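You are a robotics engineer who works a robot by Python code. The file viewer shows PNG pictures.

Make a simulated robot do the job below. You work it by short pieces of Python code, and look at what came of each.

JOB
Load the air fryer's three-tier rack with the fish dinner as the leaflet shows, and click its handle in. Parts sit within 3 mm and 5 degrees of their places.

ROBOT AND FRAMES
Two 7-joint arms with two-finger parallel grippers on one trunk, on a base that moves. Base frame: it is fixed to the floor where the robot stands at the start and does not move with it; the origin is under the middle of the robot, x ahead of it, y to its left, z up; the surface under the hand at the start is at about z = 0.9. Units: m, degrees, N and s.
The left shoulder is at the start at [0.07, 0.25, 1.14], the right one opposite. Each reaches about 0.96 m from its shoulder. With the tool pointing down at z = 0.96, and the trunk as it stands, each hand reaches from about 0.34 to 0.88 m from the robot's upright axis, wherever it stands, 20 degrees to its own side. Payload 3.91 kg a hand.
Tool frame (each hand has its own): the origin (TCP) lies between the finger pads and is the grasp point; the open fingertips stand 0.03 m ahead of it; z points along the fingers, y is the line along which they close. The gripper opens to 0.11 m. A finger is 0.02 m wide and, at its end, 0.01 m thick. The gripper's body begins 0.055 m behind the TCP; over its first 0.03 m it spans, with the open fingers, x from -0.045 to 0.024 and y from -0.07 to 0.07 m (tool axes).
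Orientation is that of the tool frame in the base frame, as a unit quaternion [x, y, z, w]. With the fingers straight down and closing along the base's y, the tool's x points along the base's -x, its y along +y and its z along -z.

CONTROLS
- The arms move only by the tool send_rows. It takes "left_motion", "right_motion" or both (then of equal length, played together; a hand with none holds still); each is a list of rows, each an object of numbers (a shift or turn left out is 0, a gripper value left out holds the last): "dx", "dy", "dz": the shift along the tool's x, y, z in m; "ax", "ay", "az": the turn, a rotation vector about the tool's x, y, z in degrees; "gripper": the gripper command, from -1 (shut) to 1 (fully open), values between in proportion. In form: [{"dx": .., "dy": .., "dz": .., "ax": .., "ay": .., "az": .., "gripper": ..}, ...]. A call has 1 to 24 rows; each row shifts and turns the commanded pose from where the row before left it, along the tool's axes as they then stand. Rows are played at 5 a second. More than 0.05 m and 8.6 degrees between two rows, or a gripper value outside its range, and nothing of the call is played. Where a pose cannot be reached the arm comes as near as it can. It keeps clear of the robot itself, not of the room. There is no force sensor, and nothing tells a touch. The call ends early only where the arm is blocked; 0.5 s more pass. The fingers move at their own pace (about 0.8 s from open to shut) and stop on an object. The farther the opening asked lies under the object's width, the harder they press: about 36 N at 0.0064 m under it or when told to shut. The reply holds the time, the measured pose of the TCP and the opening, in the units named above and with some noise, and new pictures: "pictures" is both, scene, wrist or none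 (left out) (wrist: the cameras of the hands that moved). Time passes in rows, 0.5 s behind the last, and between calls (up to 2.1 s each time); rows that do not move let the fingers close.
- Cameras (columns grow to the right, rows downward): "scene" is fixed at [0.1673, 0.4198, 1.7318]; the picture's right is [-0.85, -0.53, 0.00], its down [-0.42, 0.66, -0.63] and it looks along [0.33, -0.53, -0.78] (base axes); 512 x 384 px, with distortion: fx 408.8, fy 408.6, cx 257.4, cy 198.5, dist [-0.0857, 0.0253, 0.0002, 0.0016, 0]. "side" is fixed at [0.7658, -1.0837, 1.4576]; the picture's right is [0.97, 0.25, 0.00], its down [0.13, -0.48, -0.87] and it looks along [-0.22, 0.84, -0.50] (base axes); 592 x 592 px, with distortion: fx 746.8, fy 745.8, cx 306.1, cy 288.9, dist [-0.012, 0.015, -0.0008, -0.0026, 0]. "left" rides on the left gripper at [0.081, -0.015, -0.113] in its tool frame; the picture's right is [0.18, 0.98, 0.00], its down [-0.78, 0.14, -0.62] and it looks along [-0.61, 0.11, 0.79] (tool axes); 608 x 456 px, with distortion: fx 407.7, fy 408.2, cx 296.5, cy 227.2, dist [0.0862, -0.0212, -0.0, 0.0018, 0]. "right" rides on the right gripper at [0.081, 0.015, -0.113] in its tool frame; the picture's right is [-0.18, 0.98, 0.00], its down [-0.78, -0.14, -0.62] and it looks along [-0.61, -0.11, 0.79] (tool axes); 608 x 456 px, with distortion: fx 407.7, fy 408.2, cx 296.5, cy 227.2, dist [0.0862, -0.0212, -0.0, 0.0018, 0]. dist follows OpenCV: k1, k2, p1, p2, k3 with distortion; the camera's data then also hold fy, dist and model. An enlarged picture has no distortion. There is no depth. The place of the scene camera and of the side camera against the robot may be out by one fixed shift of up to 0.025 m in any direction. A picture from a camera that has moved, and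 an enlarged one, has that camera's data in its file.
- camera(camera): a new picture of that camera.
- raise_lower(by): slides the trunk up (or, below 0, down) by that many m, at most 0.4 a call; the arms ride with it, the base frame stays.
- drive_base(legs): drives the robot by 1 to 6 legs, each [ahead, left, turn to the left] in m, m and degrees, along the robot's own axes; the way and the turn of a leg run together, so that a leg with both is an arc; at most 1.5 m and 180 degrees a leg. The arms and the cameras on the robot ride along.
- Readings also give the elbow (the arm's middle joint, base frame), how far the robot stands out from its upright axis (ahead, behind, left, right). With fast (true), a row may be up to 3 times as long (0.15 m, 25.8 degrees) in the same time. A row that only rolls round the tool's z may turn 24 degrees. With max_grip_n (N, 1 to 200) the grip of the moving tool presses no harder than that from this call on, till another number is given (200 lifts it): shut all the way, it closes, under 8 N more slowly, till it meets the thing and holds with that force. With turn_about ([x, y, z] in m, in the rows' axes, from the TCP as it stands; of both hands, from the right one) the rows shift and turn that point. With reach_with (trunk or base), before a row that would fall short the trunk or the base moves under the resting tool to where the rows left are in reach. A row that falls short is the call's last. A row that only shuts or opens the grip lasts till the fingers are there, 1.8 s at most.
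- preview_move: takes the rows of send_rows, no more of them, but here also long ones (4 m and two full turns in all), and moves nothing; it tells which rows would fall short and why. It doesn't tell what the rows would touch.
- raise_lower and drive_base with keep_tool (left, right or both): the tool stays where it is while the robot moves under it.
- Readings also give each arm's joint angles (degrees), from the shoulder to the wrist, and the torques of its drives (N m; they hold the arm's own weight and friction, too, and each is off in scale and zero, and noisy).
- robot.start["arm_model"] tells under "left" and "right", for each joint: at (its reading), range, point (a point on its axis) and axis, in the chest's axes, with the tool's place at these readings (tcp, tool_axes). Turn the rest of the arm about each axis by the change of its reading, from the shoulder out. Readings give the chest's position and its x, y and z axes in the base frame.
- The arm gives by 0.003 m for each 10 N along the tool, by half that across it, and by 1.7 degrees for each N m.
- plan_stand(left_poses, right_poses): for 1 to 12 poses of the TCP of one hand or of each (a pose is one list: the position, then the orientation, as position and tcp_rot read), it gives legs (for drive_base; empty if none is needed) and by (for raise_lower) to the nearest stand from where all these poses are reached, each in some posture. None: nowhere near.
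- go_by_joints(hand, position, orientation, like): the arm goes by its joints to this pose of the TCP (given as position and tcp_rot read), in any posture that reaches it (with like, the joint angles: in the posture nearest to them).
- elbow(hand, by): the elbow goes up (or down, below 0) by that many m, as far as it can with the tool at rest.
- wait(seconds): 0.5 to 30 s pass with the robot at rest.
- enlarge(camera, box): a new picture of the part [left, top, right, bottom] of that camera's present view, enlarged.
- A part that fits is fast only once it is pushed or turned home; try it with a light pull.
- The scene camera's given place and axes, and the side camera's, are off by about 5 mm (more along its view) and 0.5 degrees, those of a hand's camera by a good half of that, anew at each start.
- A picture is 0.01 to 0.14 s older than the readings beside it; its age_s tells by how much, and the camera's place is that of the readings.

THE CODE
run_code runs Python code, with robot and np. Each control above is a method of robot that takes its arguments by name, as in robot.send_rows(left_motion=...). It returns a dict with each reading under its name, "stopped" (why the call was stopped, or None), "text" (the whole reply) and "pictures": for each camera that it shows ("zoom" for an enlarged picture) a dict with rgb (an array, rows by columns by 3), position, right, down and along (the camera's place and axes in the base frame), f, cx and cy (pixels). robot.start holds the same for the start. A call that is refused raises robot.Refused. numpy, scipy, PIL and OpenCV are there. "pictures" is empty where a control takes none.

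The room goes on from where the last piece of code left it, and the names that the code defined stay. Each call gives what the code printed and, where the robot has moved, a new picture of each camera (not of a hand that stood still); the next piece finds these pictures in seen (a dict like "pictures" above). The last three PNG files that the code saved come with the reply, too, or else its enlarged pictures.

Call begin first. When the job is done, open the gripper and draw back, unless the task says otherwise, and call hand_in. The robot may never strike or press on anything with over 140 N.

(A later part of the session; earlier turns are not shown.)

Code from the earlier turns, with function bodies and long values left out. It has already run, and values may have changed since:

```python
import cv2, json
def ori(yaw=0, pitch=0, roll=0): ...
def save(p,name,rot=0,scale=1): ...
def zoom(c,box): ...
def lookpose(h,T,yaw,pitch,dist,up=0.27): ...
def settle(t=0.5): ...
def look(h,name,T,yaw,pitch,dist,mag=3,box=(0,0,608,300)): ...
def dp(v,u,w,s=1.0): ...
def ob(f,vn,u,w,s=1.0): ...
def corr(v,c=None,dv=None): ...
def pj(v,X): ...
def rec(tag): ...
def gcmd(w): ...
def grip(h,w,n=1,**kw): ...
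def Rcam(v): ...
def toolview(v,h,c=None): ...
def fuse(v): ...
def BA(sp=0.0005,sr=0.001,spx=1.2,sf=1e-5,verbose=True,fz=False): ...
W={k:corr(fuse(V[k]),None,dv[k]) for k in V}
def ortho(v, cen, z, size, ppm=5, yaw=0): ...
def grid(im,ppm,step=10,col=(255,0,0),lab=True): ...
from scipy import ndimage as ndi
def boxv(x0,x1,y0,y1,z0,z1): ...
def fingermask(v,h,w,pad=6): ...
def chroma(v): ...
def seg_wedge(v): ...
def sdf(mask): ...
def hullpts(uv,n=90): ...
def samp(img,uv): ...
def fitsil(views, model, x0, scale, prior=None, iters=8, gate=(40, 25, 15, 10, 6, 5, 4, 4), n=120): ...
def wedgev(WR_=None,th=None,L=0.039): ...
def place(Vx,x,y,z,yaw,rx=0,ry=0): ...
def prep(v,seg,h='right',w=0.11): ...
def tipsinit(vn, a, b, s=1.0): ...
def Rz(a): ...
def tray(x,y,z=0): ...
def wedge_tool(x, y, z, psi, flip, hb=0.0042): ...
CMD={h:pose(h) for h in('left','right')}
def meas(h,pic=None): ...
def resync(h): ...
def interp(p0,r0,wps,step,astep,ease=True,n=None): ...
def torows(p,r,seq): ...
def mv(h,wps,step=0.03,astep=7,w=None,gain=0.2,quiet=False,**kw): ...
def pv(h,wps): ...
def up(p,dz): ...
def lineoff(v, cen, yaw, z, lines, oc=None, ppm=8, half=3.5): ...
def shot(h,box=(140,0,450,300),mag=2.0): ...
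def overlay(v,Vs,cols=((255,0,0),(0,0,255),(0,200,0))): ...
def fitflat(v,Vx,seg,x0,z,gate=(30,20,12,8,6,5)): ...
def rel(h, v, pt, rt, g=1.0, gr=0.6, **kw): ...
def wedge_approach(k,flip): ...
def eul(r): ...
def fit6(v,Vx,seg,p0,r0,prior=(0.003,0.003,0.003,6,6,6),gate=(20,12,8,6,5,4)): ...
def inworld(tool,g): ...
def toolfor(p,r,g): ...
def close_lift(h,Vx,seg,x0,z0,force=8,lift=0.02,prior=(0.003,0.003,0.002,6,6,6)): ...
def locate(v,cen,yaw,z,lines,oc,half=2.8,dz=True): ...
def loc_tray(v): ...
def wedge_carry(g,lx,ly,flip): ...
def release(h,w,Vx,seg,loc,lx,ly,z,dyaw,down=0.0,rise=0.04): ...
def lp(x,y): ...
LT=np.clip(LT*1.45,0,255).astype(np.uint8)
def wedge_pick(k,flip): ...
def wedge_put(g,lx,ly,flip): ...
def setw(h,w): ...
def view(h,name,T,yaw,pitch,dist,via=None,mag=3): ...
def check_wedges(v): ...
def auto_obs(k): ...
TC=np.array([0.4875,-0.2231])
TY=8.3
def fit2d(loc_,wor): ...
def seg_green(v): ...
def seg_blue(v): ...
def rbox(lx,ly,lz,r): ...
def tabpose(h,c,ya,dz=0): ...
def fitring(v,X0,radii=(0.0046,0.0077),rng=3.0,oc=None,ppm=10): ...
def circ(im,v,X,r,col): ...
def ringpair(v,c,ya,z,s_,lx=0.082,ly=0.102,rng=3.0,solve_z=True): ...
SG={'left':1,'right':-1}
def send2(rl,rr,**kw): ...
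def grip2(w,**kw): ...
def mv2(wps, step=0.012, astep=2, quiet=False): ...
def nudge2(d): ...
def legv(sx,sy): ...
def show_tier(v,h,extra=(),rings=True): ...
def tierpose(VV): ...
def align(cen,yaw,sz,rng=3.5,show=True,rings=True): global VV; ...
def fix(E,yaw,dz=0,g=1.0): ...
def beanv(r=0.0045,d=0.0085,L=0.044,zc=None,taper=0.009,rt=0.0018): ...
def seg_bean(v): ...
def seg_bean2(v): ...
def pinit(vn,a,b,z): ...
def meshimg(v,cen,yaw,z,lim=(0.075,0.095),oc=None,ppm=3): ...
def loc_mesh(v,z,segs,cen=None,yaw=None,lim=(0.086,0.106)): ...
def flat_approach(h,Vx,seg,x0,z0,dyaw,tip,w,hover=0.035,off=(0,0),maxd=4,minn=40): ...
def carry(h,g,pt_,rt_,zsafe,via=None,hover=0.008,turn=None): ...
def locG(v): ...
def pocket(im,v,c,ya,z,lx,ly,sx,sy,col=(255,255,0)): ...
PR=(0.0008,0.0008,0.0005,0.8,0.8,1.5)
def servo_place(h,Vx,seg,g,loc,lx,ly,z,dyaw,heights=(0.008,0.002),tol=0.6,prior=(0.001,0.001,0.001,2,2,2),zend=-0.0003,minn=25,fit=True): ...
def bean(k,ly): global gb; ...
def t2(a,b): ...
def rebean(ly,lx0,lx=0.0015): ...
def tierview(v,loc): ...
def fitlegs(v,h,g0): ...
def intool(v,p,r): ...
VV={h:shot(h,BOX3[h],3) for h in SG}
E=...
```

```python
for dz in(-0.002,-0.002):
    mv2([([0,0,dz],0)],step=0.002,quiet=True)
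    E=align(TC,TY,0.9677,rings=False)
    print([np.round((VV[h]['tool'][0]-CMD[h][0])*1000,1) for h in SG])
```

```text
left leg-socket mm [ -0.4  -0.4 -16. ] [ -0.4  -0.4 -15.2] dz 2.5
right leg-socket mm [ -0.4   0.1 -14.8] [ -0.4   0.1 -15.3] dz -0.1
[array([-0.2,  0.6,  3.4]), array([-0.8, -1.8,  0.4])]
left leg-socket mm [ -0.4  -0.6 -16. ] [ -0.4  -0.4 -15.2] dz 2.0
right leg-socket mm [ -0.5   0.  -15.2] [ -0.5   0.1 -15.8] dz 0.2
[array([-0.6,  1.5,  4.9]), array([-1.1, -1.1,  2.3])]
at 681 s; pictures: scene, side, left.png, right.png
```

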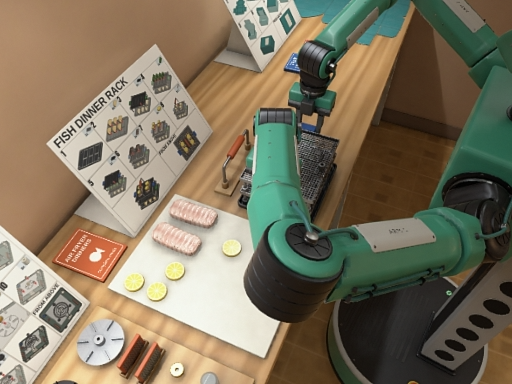

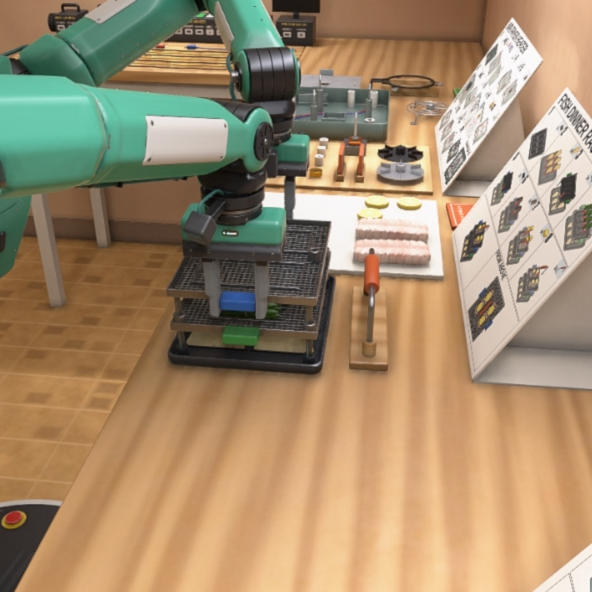

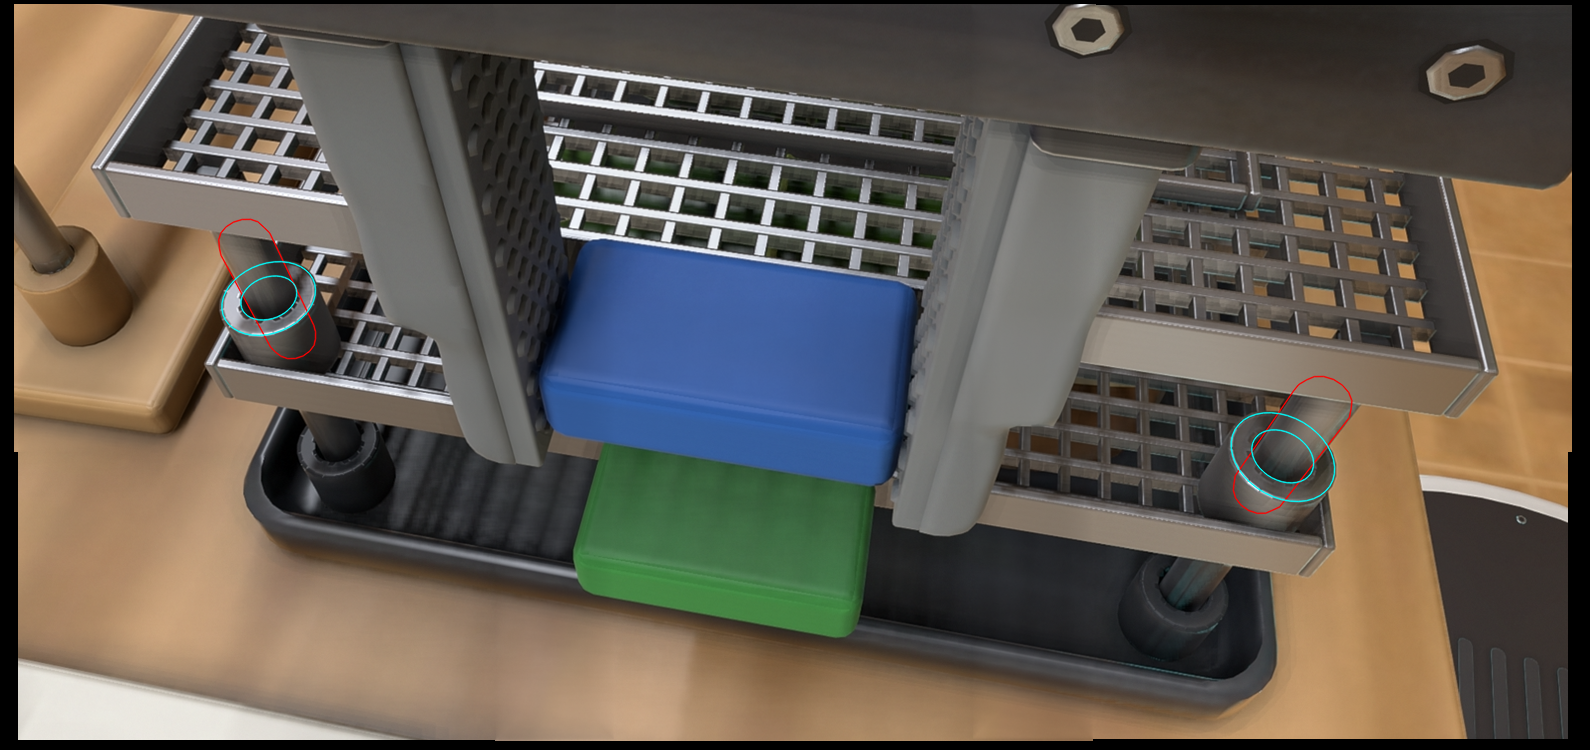

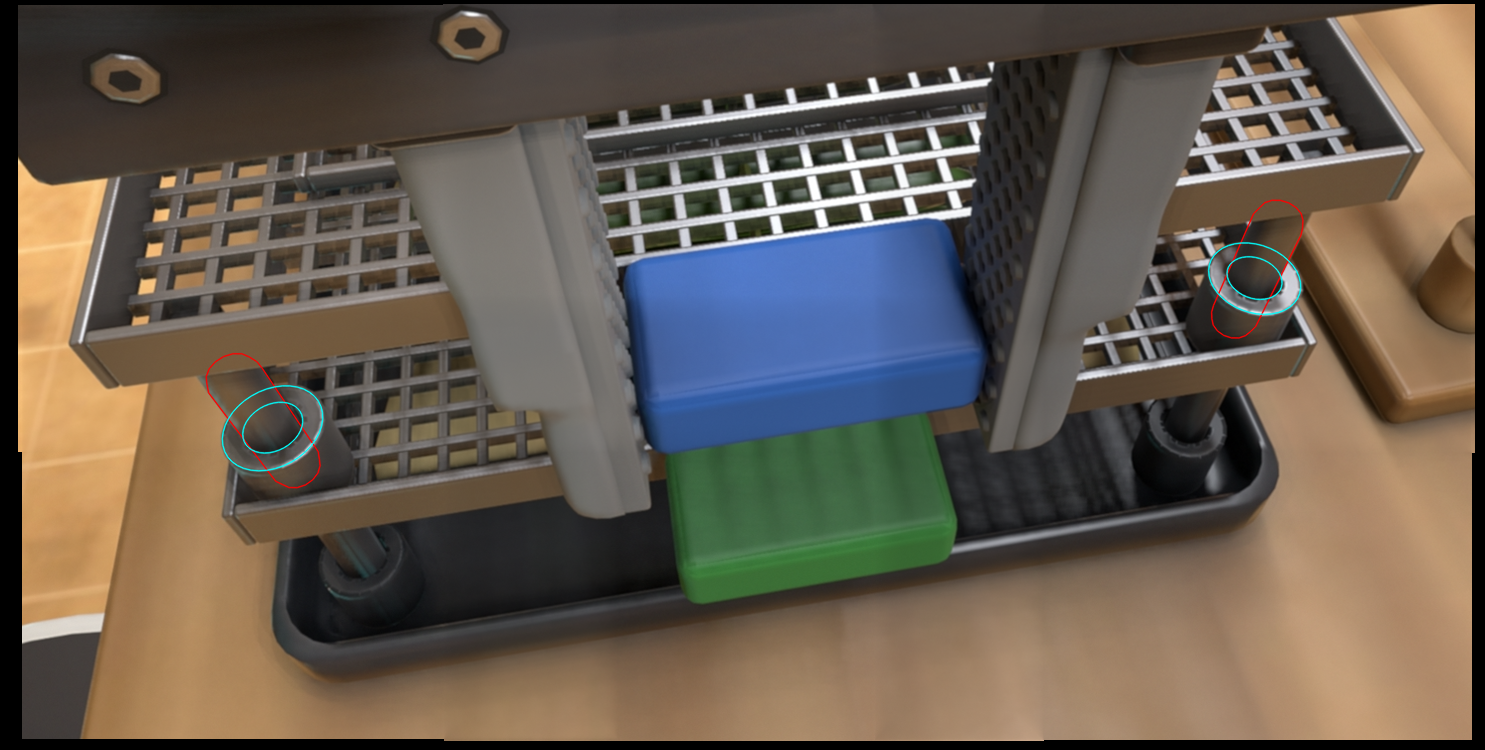

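```python
mv2([([0,0,0.0025],0)],step=0.002,quiet=True)
grip2(0.062,max_grip_n=200)
E=align(TC,TY,0.9677,rings=False,show=False)
mv2([([0,0,0.05],0),([0,0,0.11],0)],step=0.015)
```

```text
widths 0.0616 0.0616
left leg-socket mm [ -1.1  -2.2 -17.3] [ -1.1  -2.2 -16.6] dz 1.6
right leg-socket mm [ -1.5  -0.8 -15.6] [ -1.5  -1.9 -16.2] dz 0.4
left [ 0.4679 -0.0998  1.1316] err [-0.6 -0.6 -0.4] [-0.34 -0.01 -0.38] 0.0616 [ 140   52 -122  118  -60   87  155]
right [ 0.5074 -0.3517  1.1304] err [ 0.2 -2.7 -0.9] [-0.23 -0.07  0.15] 0.0616 [ 124   17 -104   98  -58   83  157]
at 688 s; pictures: scene, right, left, side, 2665_zoom.png, 2666_zoom.png, 2667_zoom.png
```

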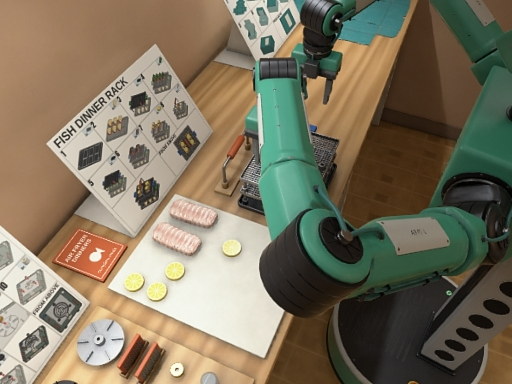

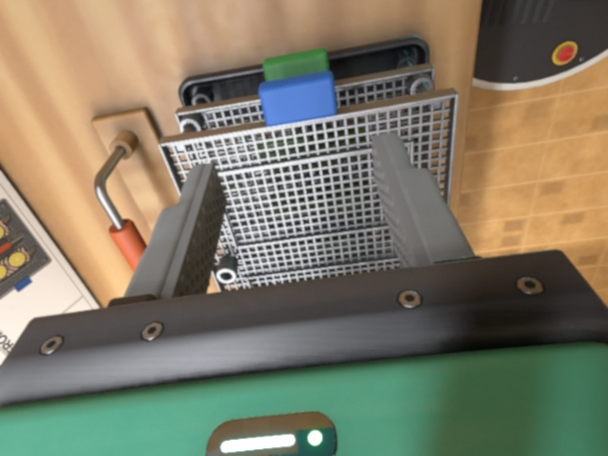

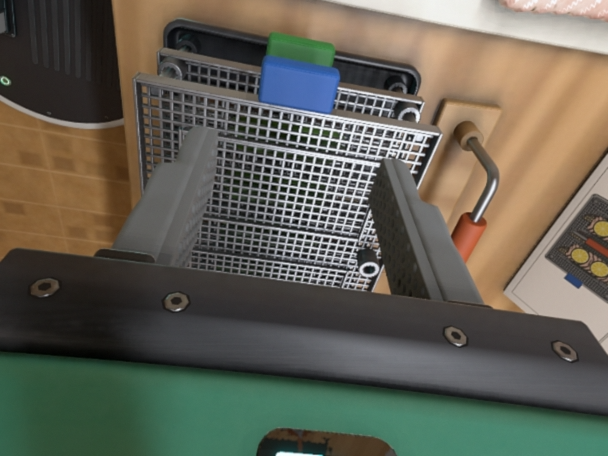

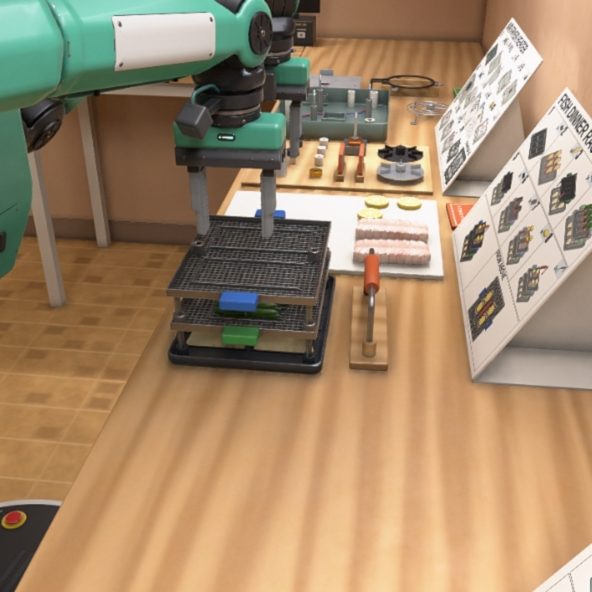

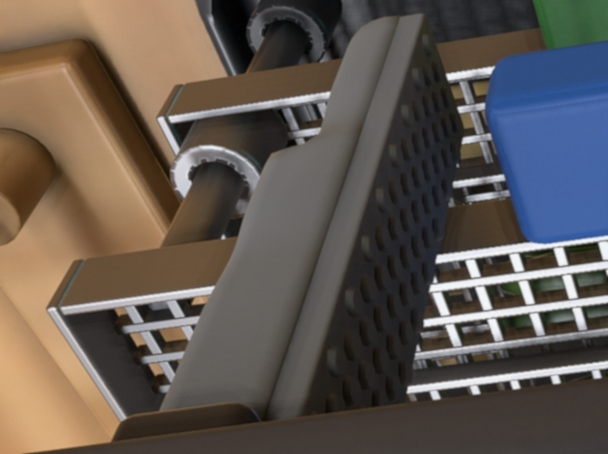

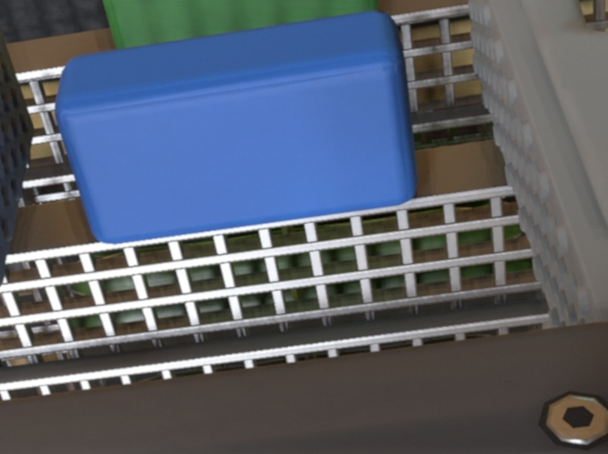

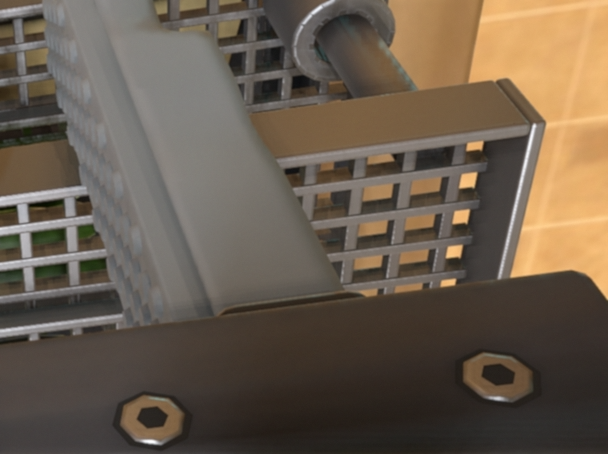

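```python
wp=[(np.array([0.50,-0.50,1.16]),ori(-200)),(np.array([0.46,-0.66,1.16]),ori(-90))]
print(CMD['right'][1].apply([1,0,0]))
print(pv('right',wp)[:300])
print(PR, LT.shape)
save(LT,'lt.png')
```

```text
[ 0.1516 -0.9884 -0.    ]
every row is in reach
(0.0008, 0.0008, 0.0005, 0.8, 0.8, 1.5) (1250, 1700, 3)
at 688 s; pictures: scene, side, lt.png
```

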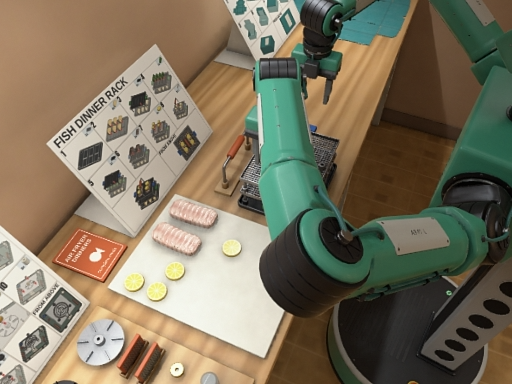

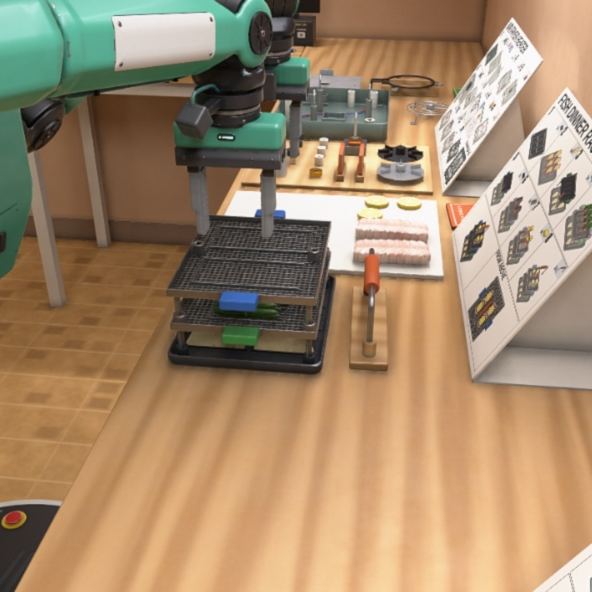

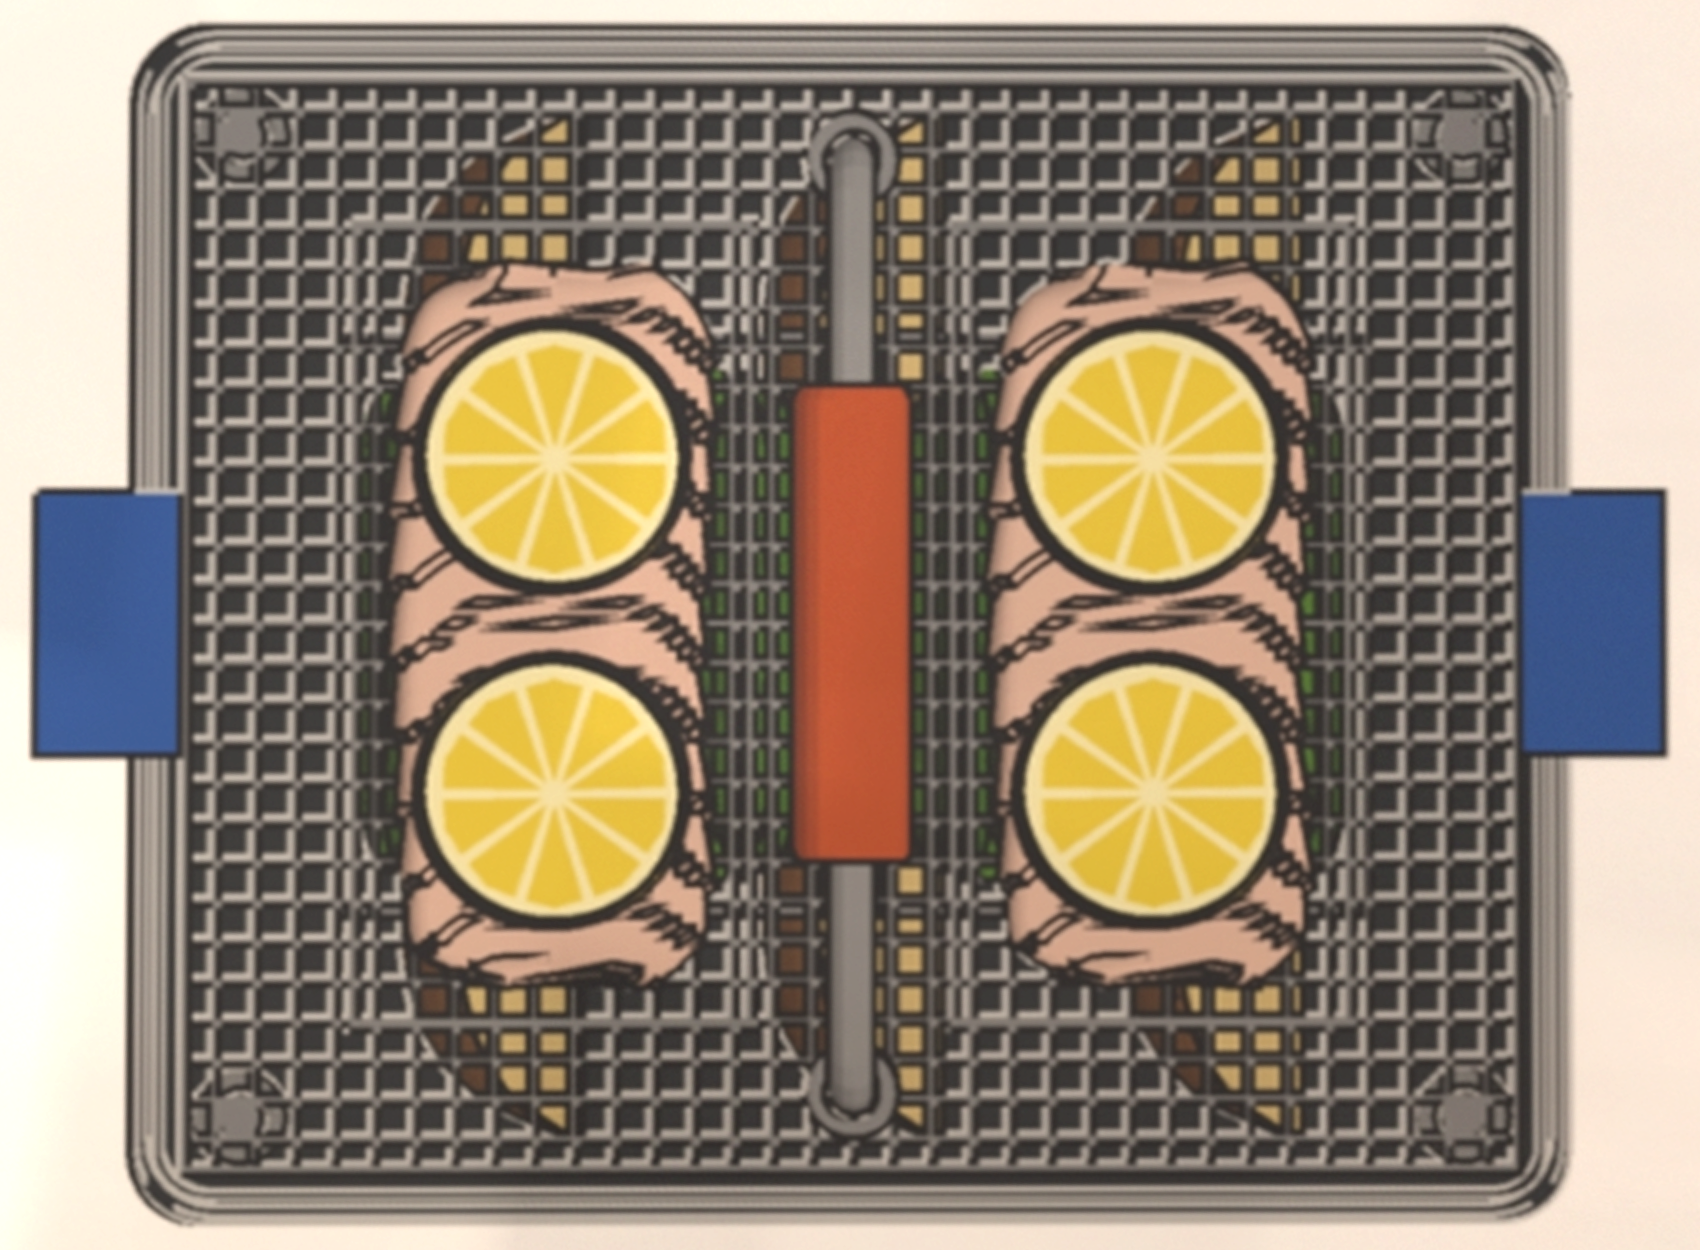

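```python
mv('right',wp,step=0.03,astep=8)
setw('left',0.11)
FT=(0.63,0.05,0.92)
mv('left',[(np.array([0.50,-0.02,1.15]),ori(230))],step=0.03)
v=view('left','fa',FT,188,-12,0.27); save(v,'a.png',2,0.8)
v=view('left','fb',FT,98,-12,0.27); save(v,'b.png',2,0.8)
v=view('left','fc',FT,8,-12,0.27); save(v,'c.png',2,0.8)
```

```text
right at [ 0.4594 -0.6612  1.1596] err [-0.6 -1.2 -0.4] [0.1  0.01 0.3 ] w 0.0616 j [112  61 -82 116 -68 110 -31]
left at [ 0.4998 -0.0205  1.1517] err [-0.2 -0.5  1.7] [-0.16  0.28  0.16] w 0.1095 j [ 137   60 -118  109  -64   96   95]
left at [0.6241 0.0516 1.0566] err [ 1.3 -1.1 -0.9] [-0.12  0.09 -0.22] w 0.1095 j [ 122   60 -119   96  -82   79   41]
left at [0.6331 0.0577 1.0581] err [0.4 0.4 0.6] [-0.33 -0.13 -0.1 ] w 0.1095 j [ 115   59 -111   84  -67   86  -59]
left at [0.6363 0.0475 1.0568] err [-0.9  0.2 -0.7] [-0.32  0.05 -0.02] w 0.1095 j [ 110   50 -106   76  -71  102 -147]
at 708 s; pictures: scene, right, left, side, a.png, b.png, c.png
```

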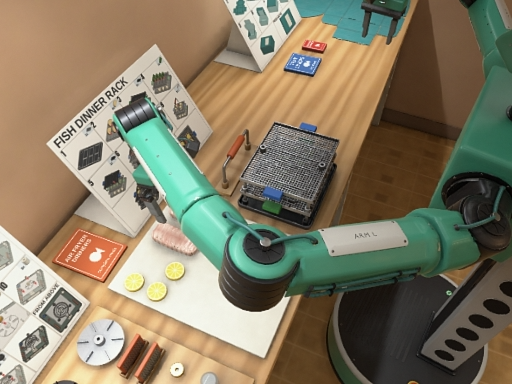

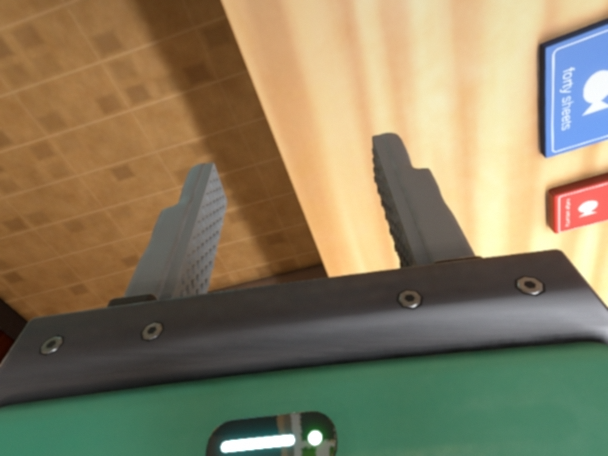

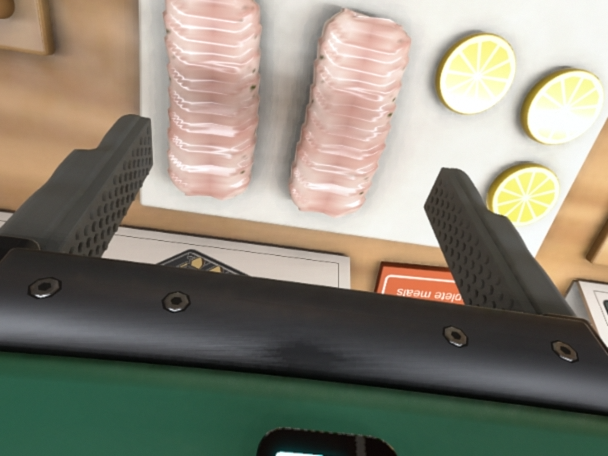

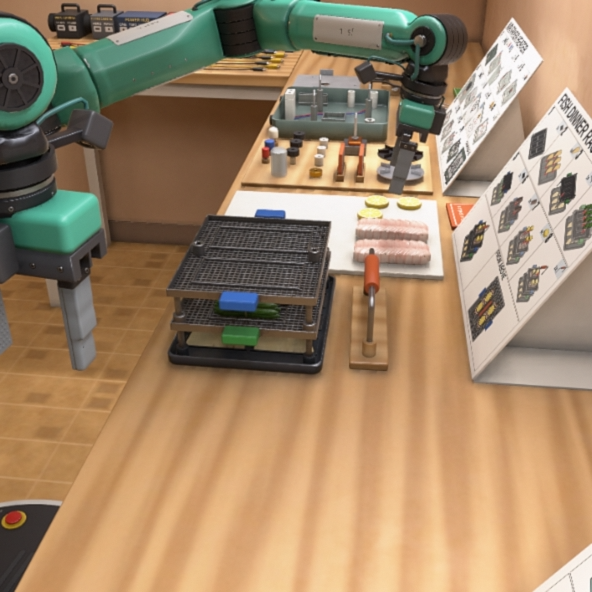

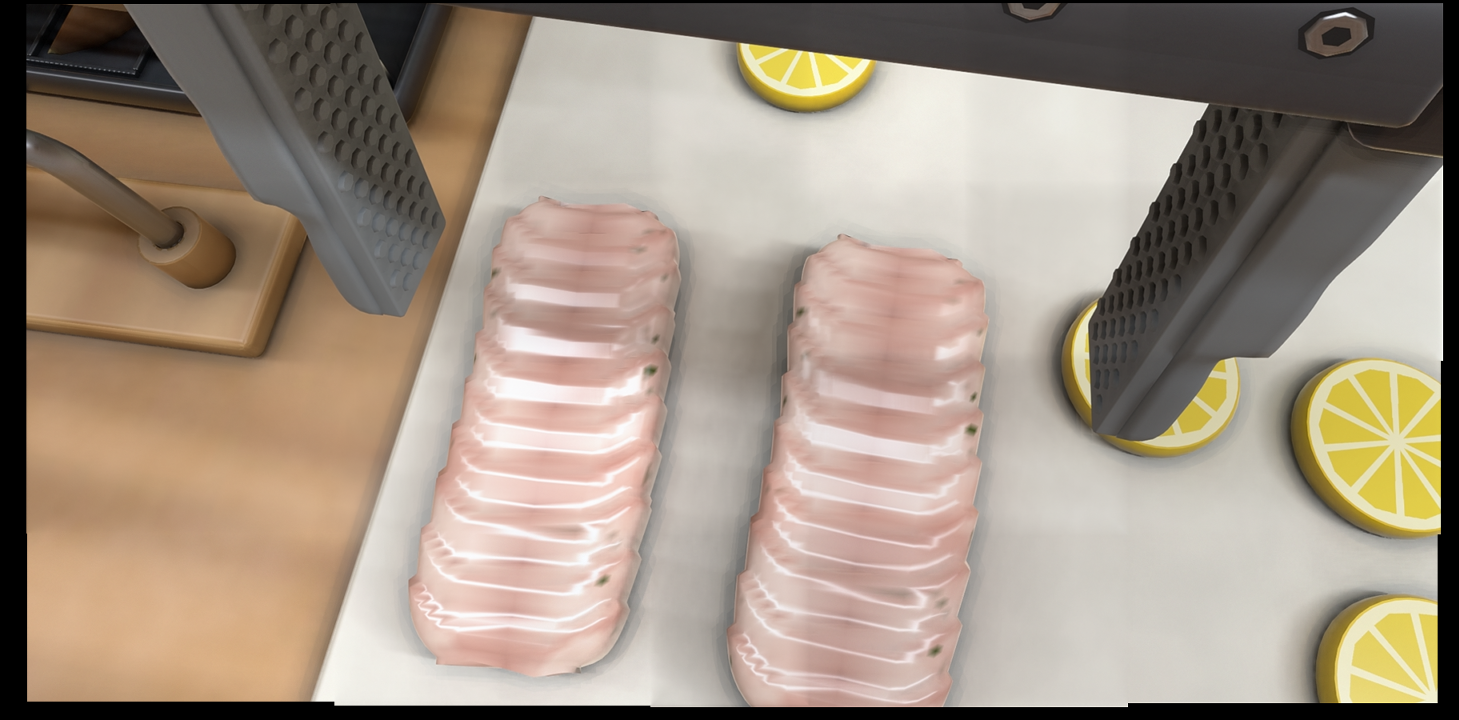

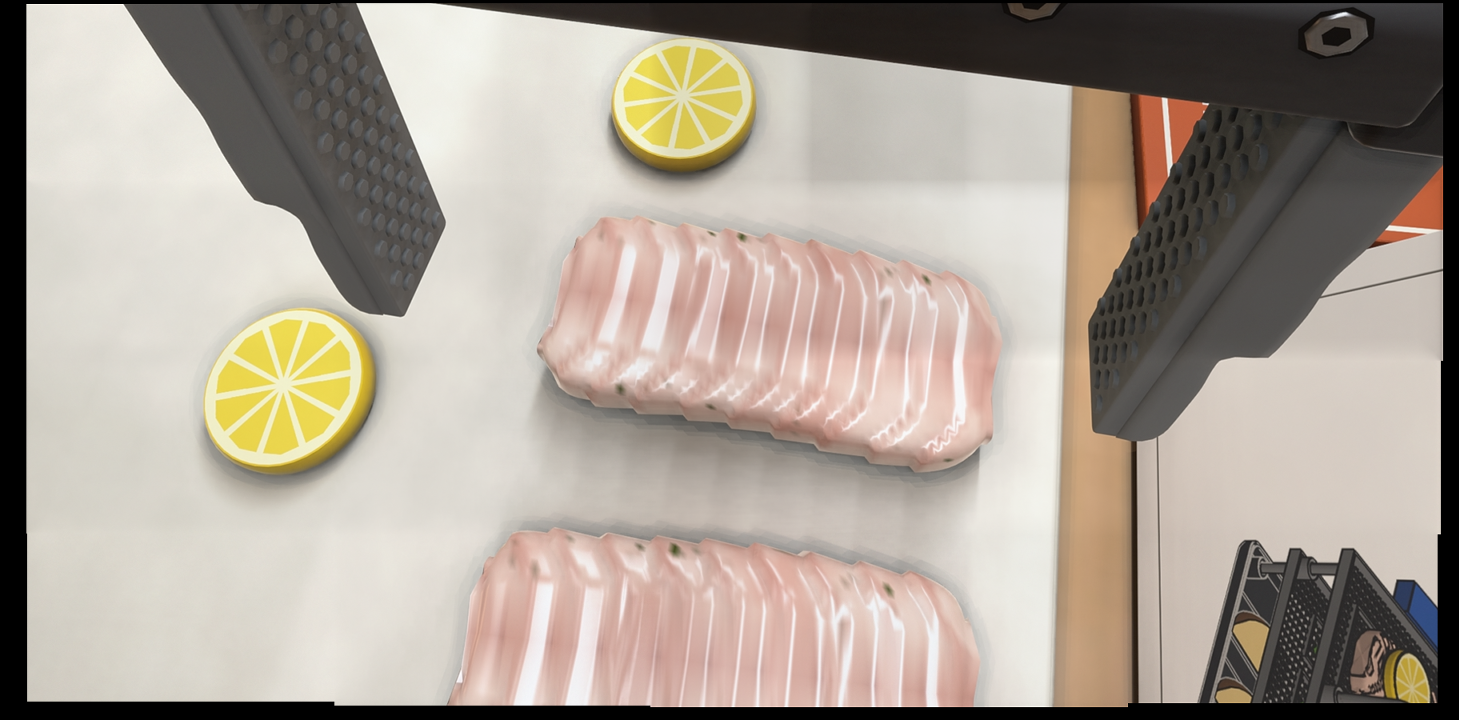

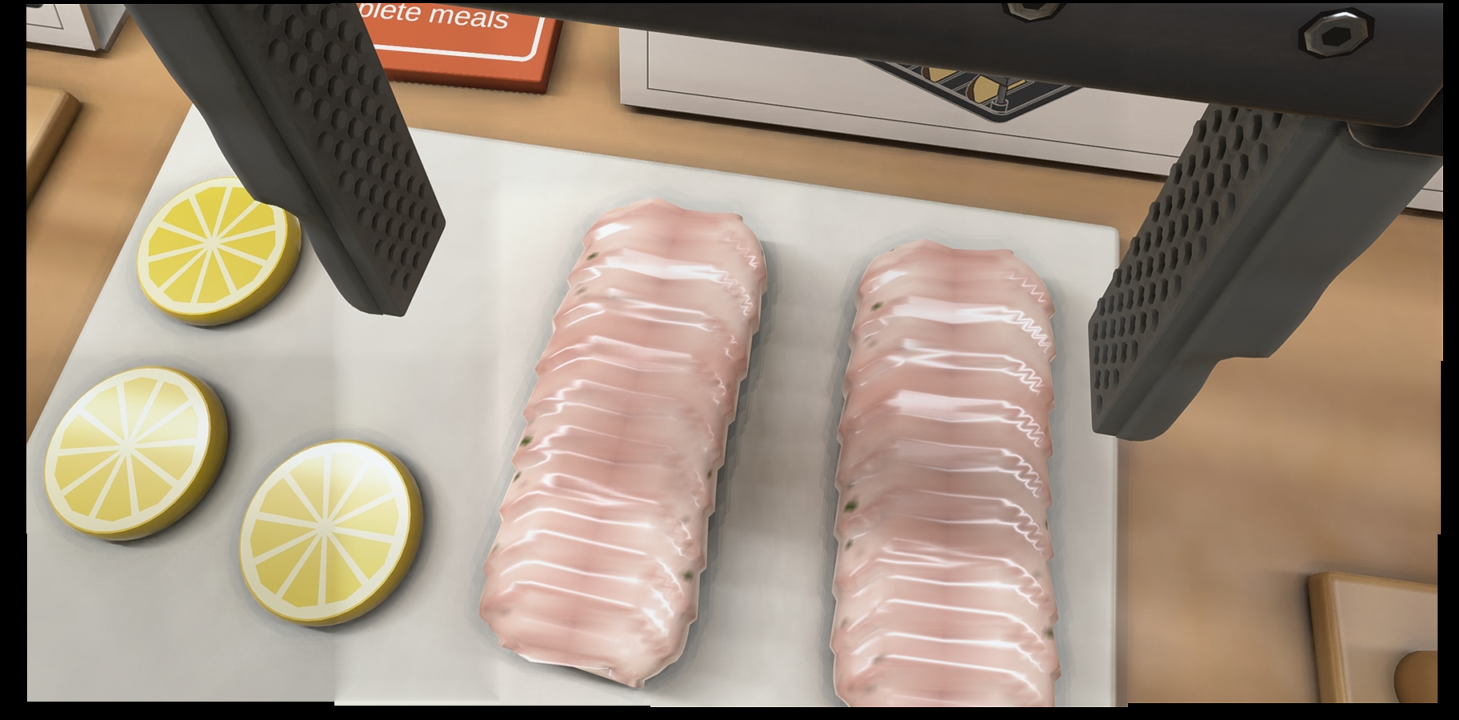

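```python
v=view('left','fd',FT,8,28,0.31); save(v,'a.png',2,0.8)
v=view('left','fe',FT,98,-22,0.33); save(v,'b.png',2,0.8)
v=view('left','ff',FT,278,25,0.32,via=[(np.array([0.60,0.08,1.12]),ori(188))]); save(v,'c.png',2,0.8)
```

```text
left at [0.519  0.0292 1.0551] err [ 1.   1.4 -0.1] [-0.13 -0.2   0.09] w 0.1095 j [ 115   78 -103  126 -103   80 -123]
left at [0.6336 0.08   1.1143] err [ 0.  -0.9  0.2] [-0.03  0.26 -0.3 ] w 0.1095 j [ 114   61 -102   78  -61   91  -64]
left at [0.6053 0.1616 1.0676] err [-1.7 -0.4  0. ] [ 0.08 -0.16 -0.14] w 0.1095 j [ 121   67 -119   75  -55   87  103]
at 722 s; pictures: scene, left, side, a.png, b.png, c.png
```

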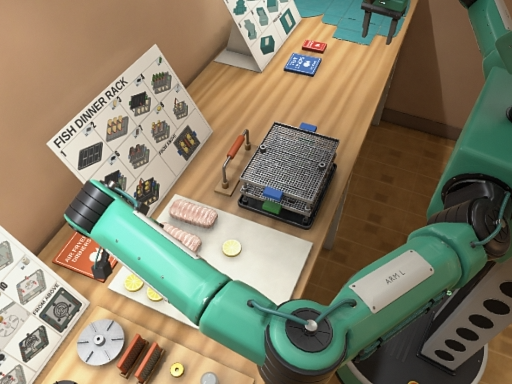

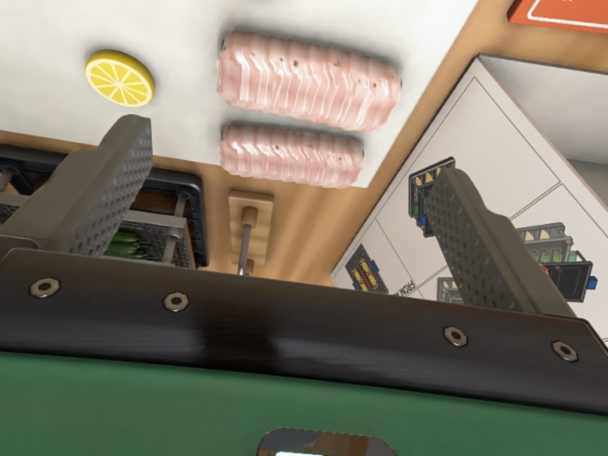

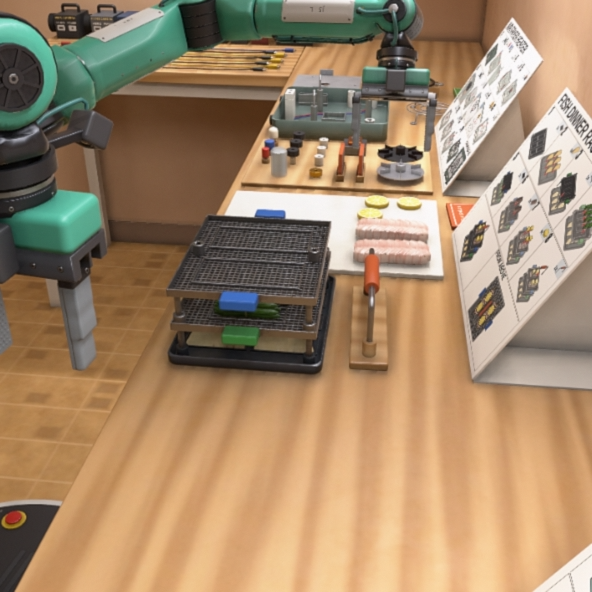

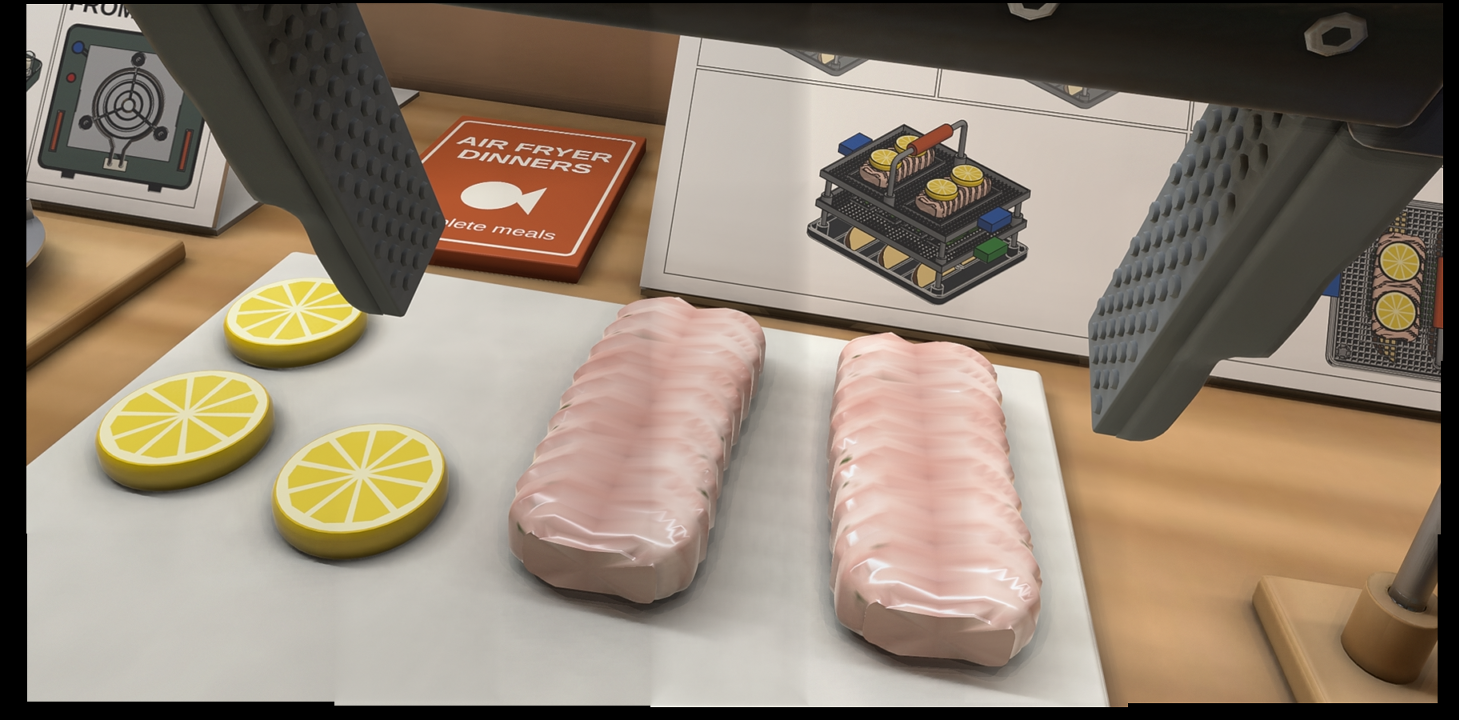

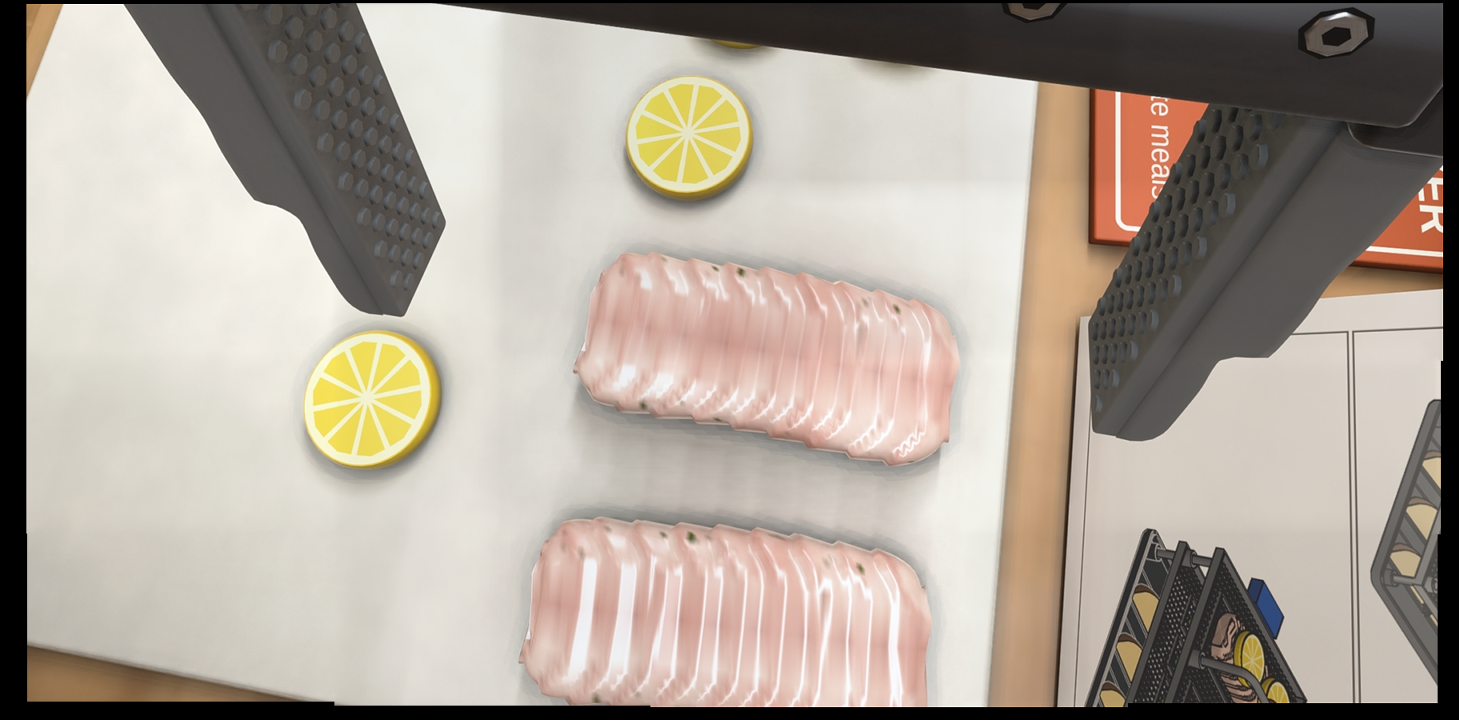

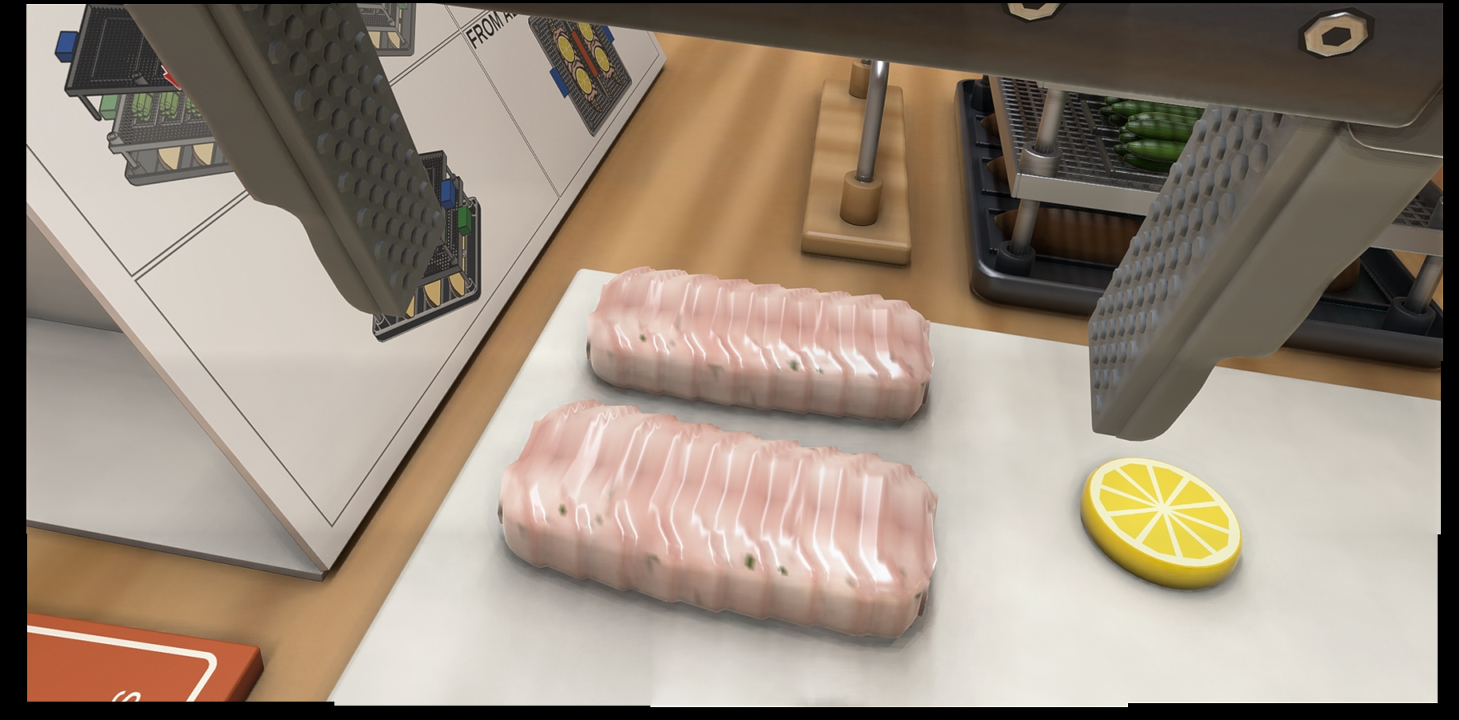

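```python
def pinkness(v):
    im=cv2.GaussianBlur(v['rgb'].astype(np.float32),(0,0),1.2); s=im.sum(2)+25
    return (im[...,0]-im[...,1])/s,(im[...,1]-im[...,2])/s
def seg_fil(v,th=0.017):
    a,b=pinkness(v); m=(a>th)&(b<0.05)&(v['rgb'].astype(int).sum(2)>200)
    m=ndi.binary_opening(m,np.ones((3,3))); m=cv2.morphologyEx(m.astype(np.uint8),cv2.MORPH_CLOSE,cv2.getStructuringElement(cv2.MORPH_ELLIPSE,(9,9)))>0
    return ndi.binary_fill_holes(m)
ims=[]
for n in['fa','fb','fc','fd','fe','ff']:
    v=W[n]; m=seg_fil(v); im=v['rgb'].copy(); cs,_=cv2.findContours(m.astype(np.uint8),cv2.RETR_LIST,cv2.CHAIN_APPROX_NONE); cv2.drawContours(im,cs,-1,(0,0,255),1)
    ims.append(np.rot90(im,2)[200:900,450:1400])
save(np.hstack(ims[:2]),'a.png'); save(np.hstack(ims[2:4]),'b.png'); save(np.hstack(ims[4:]),'c.png')
```

```text
at 722 s; pictures: a.png, b.png, c.png
```

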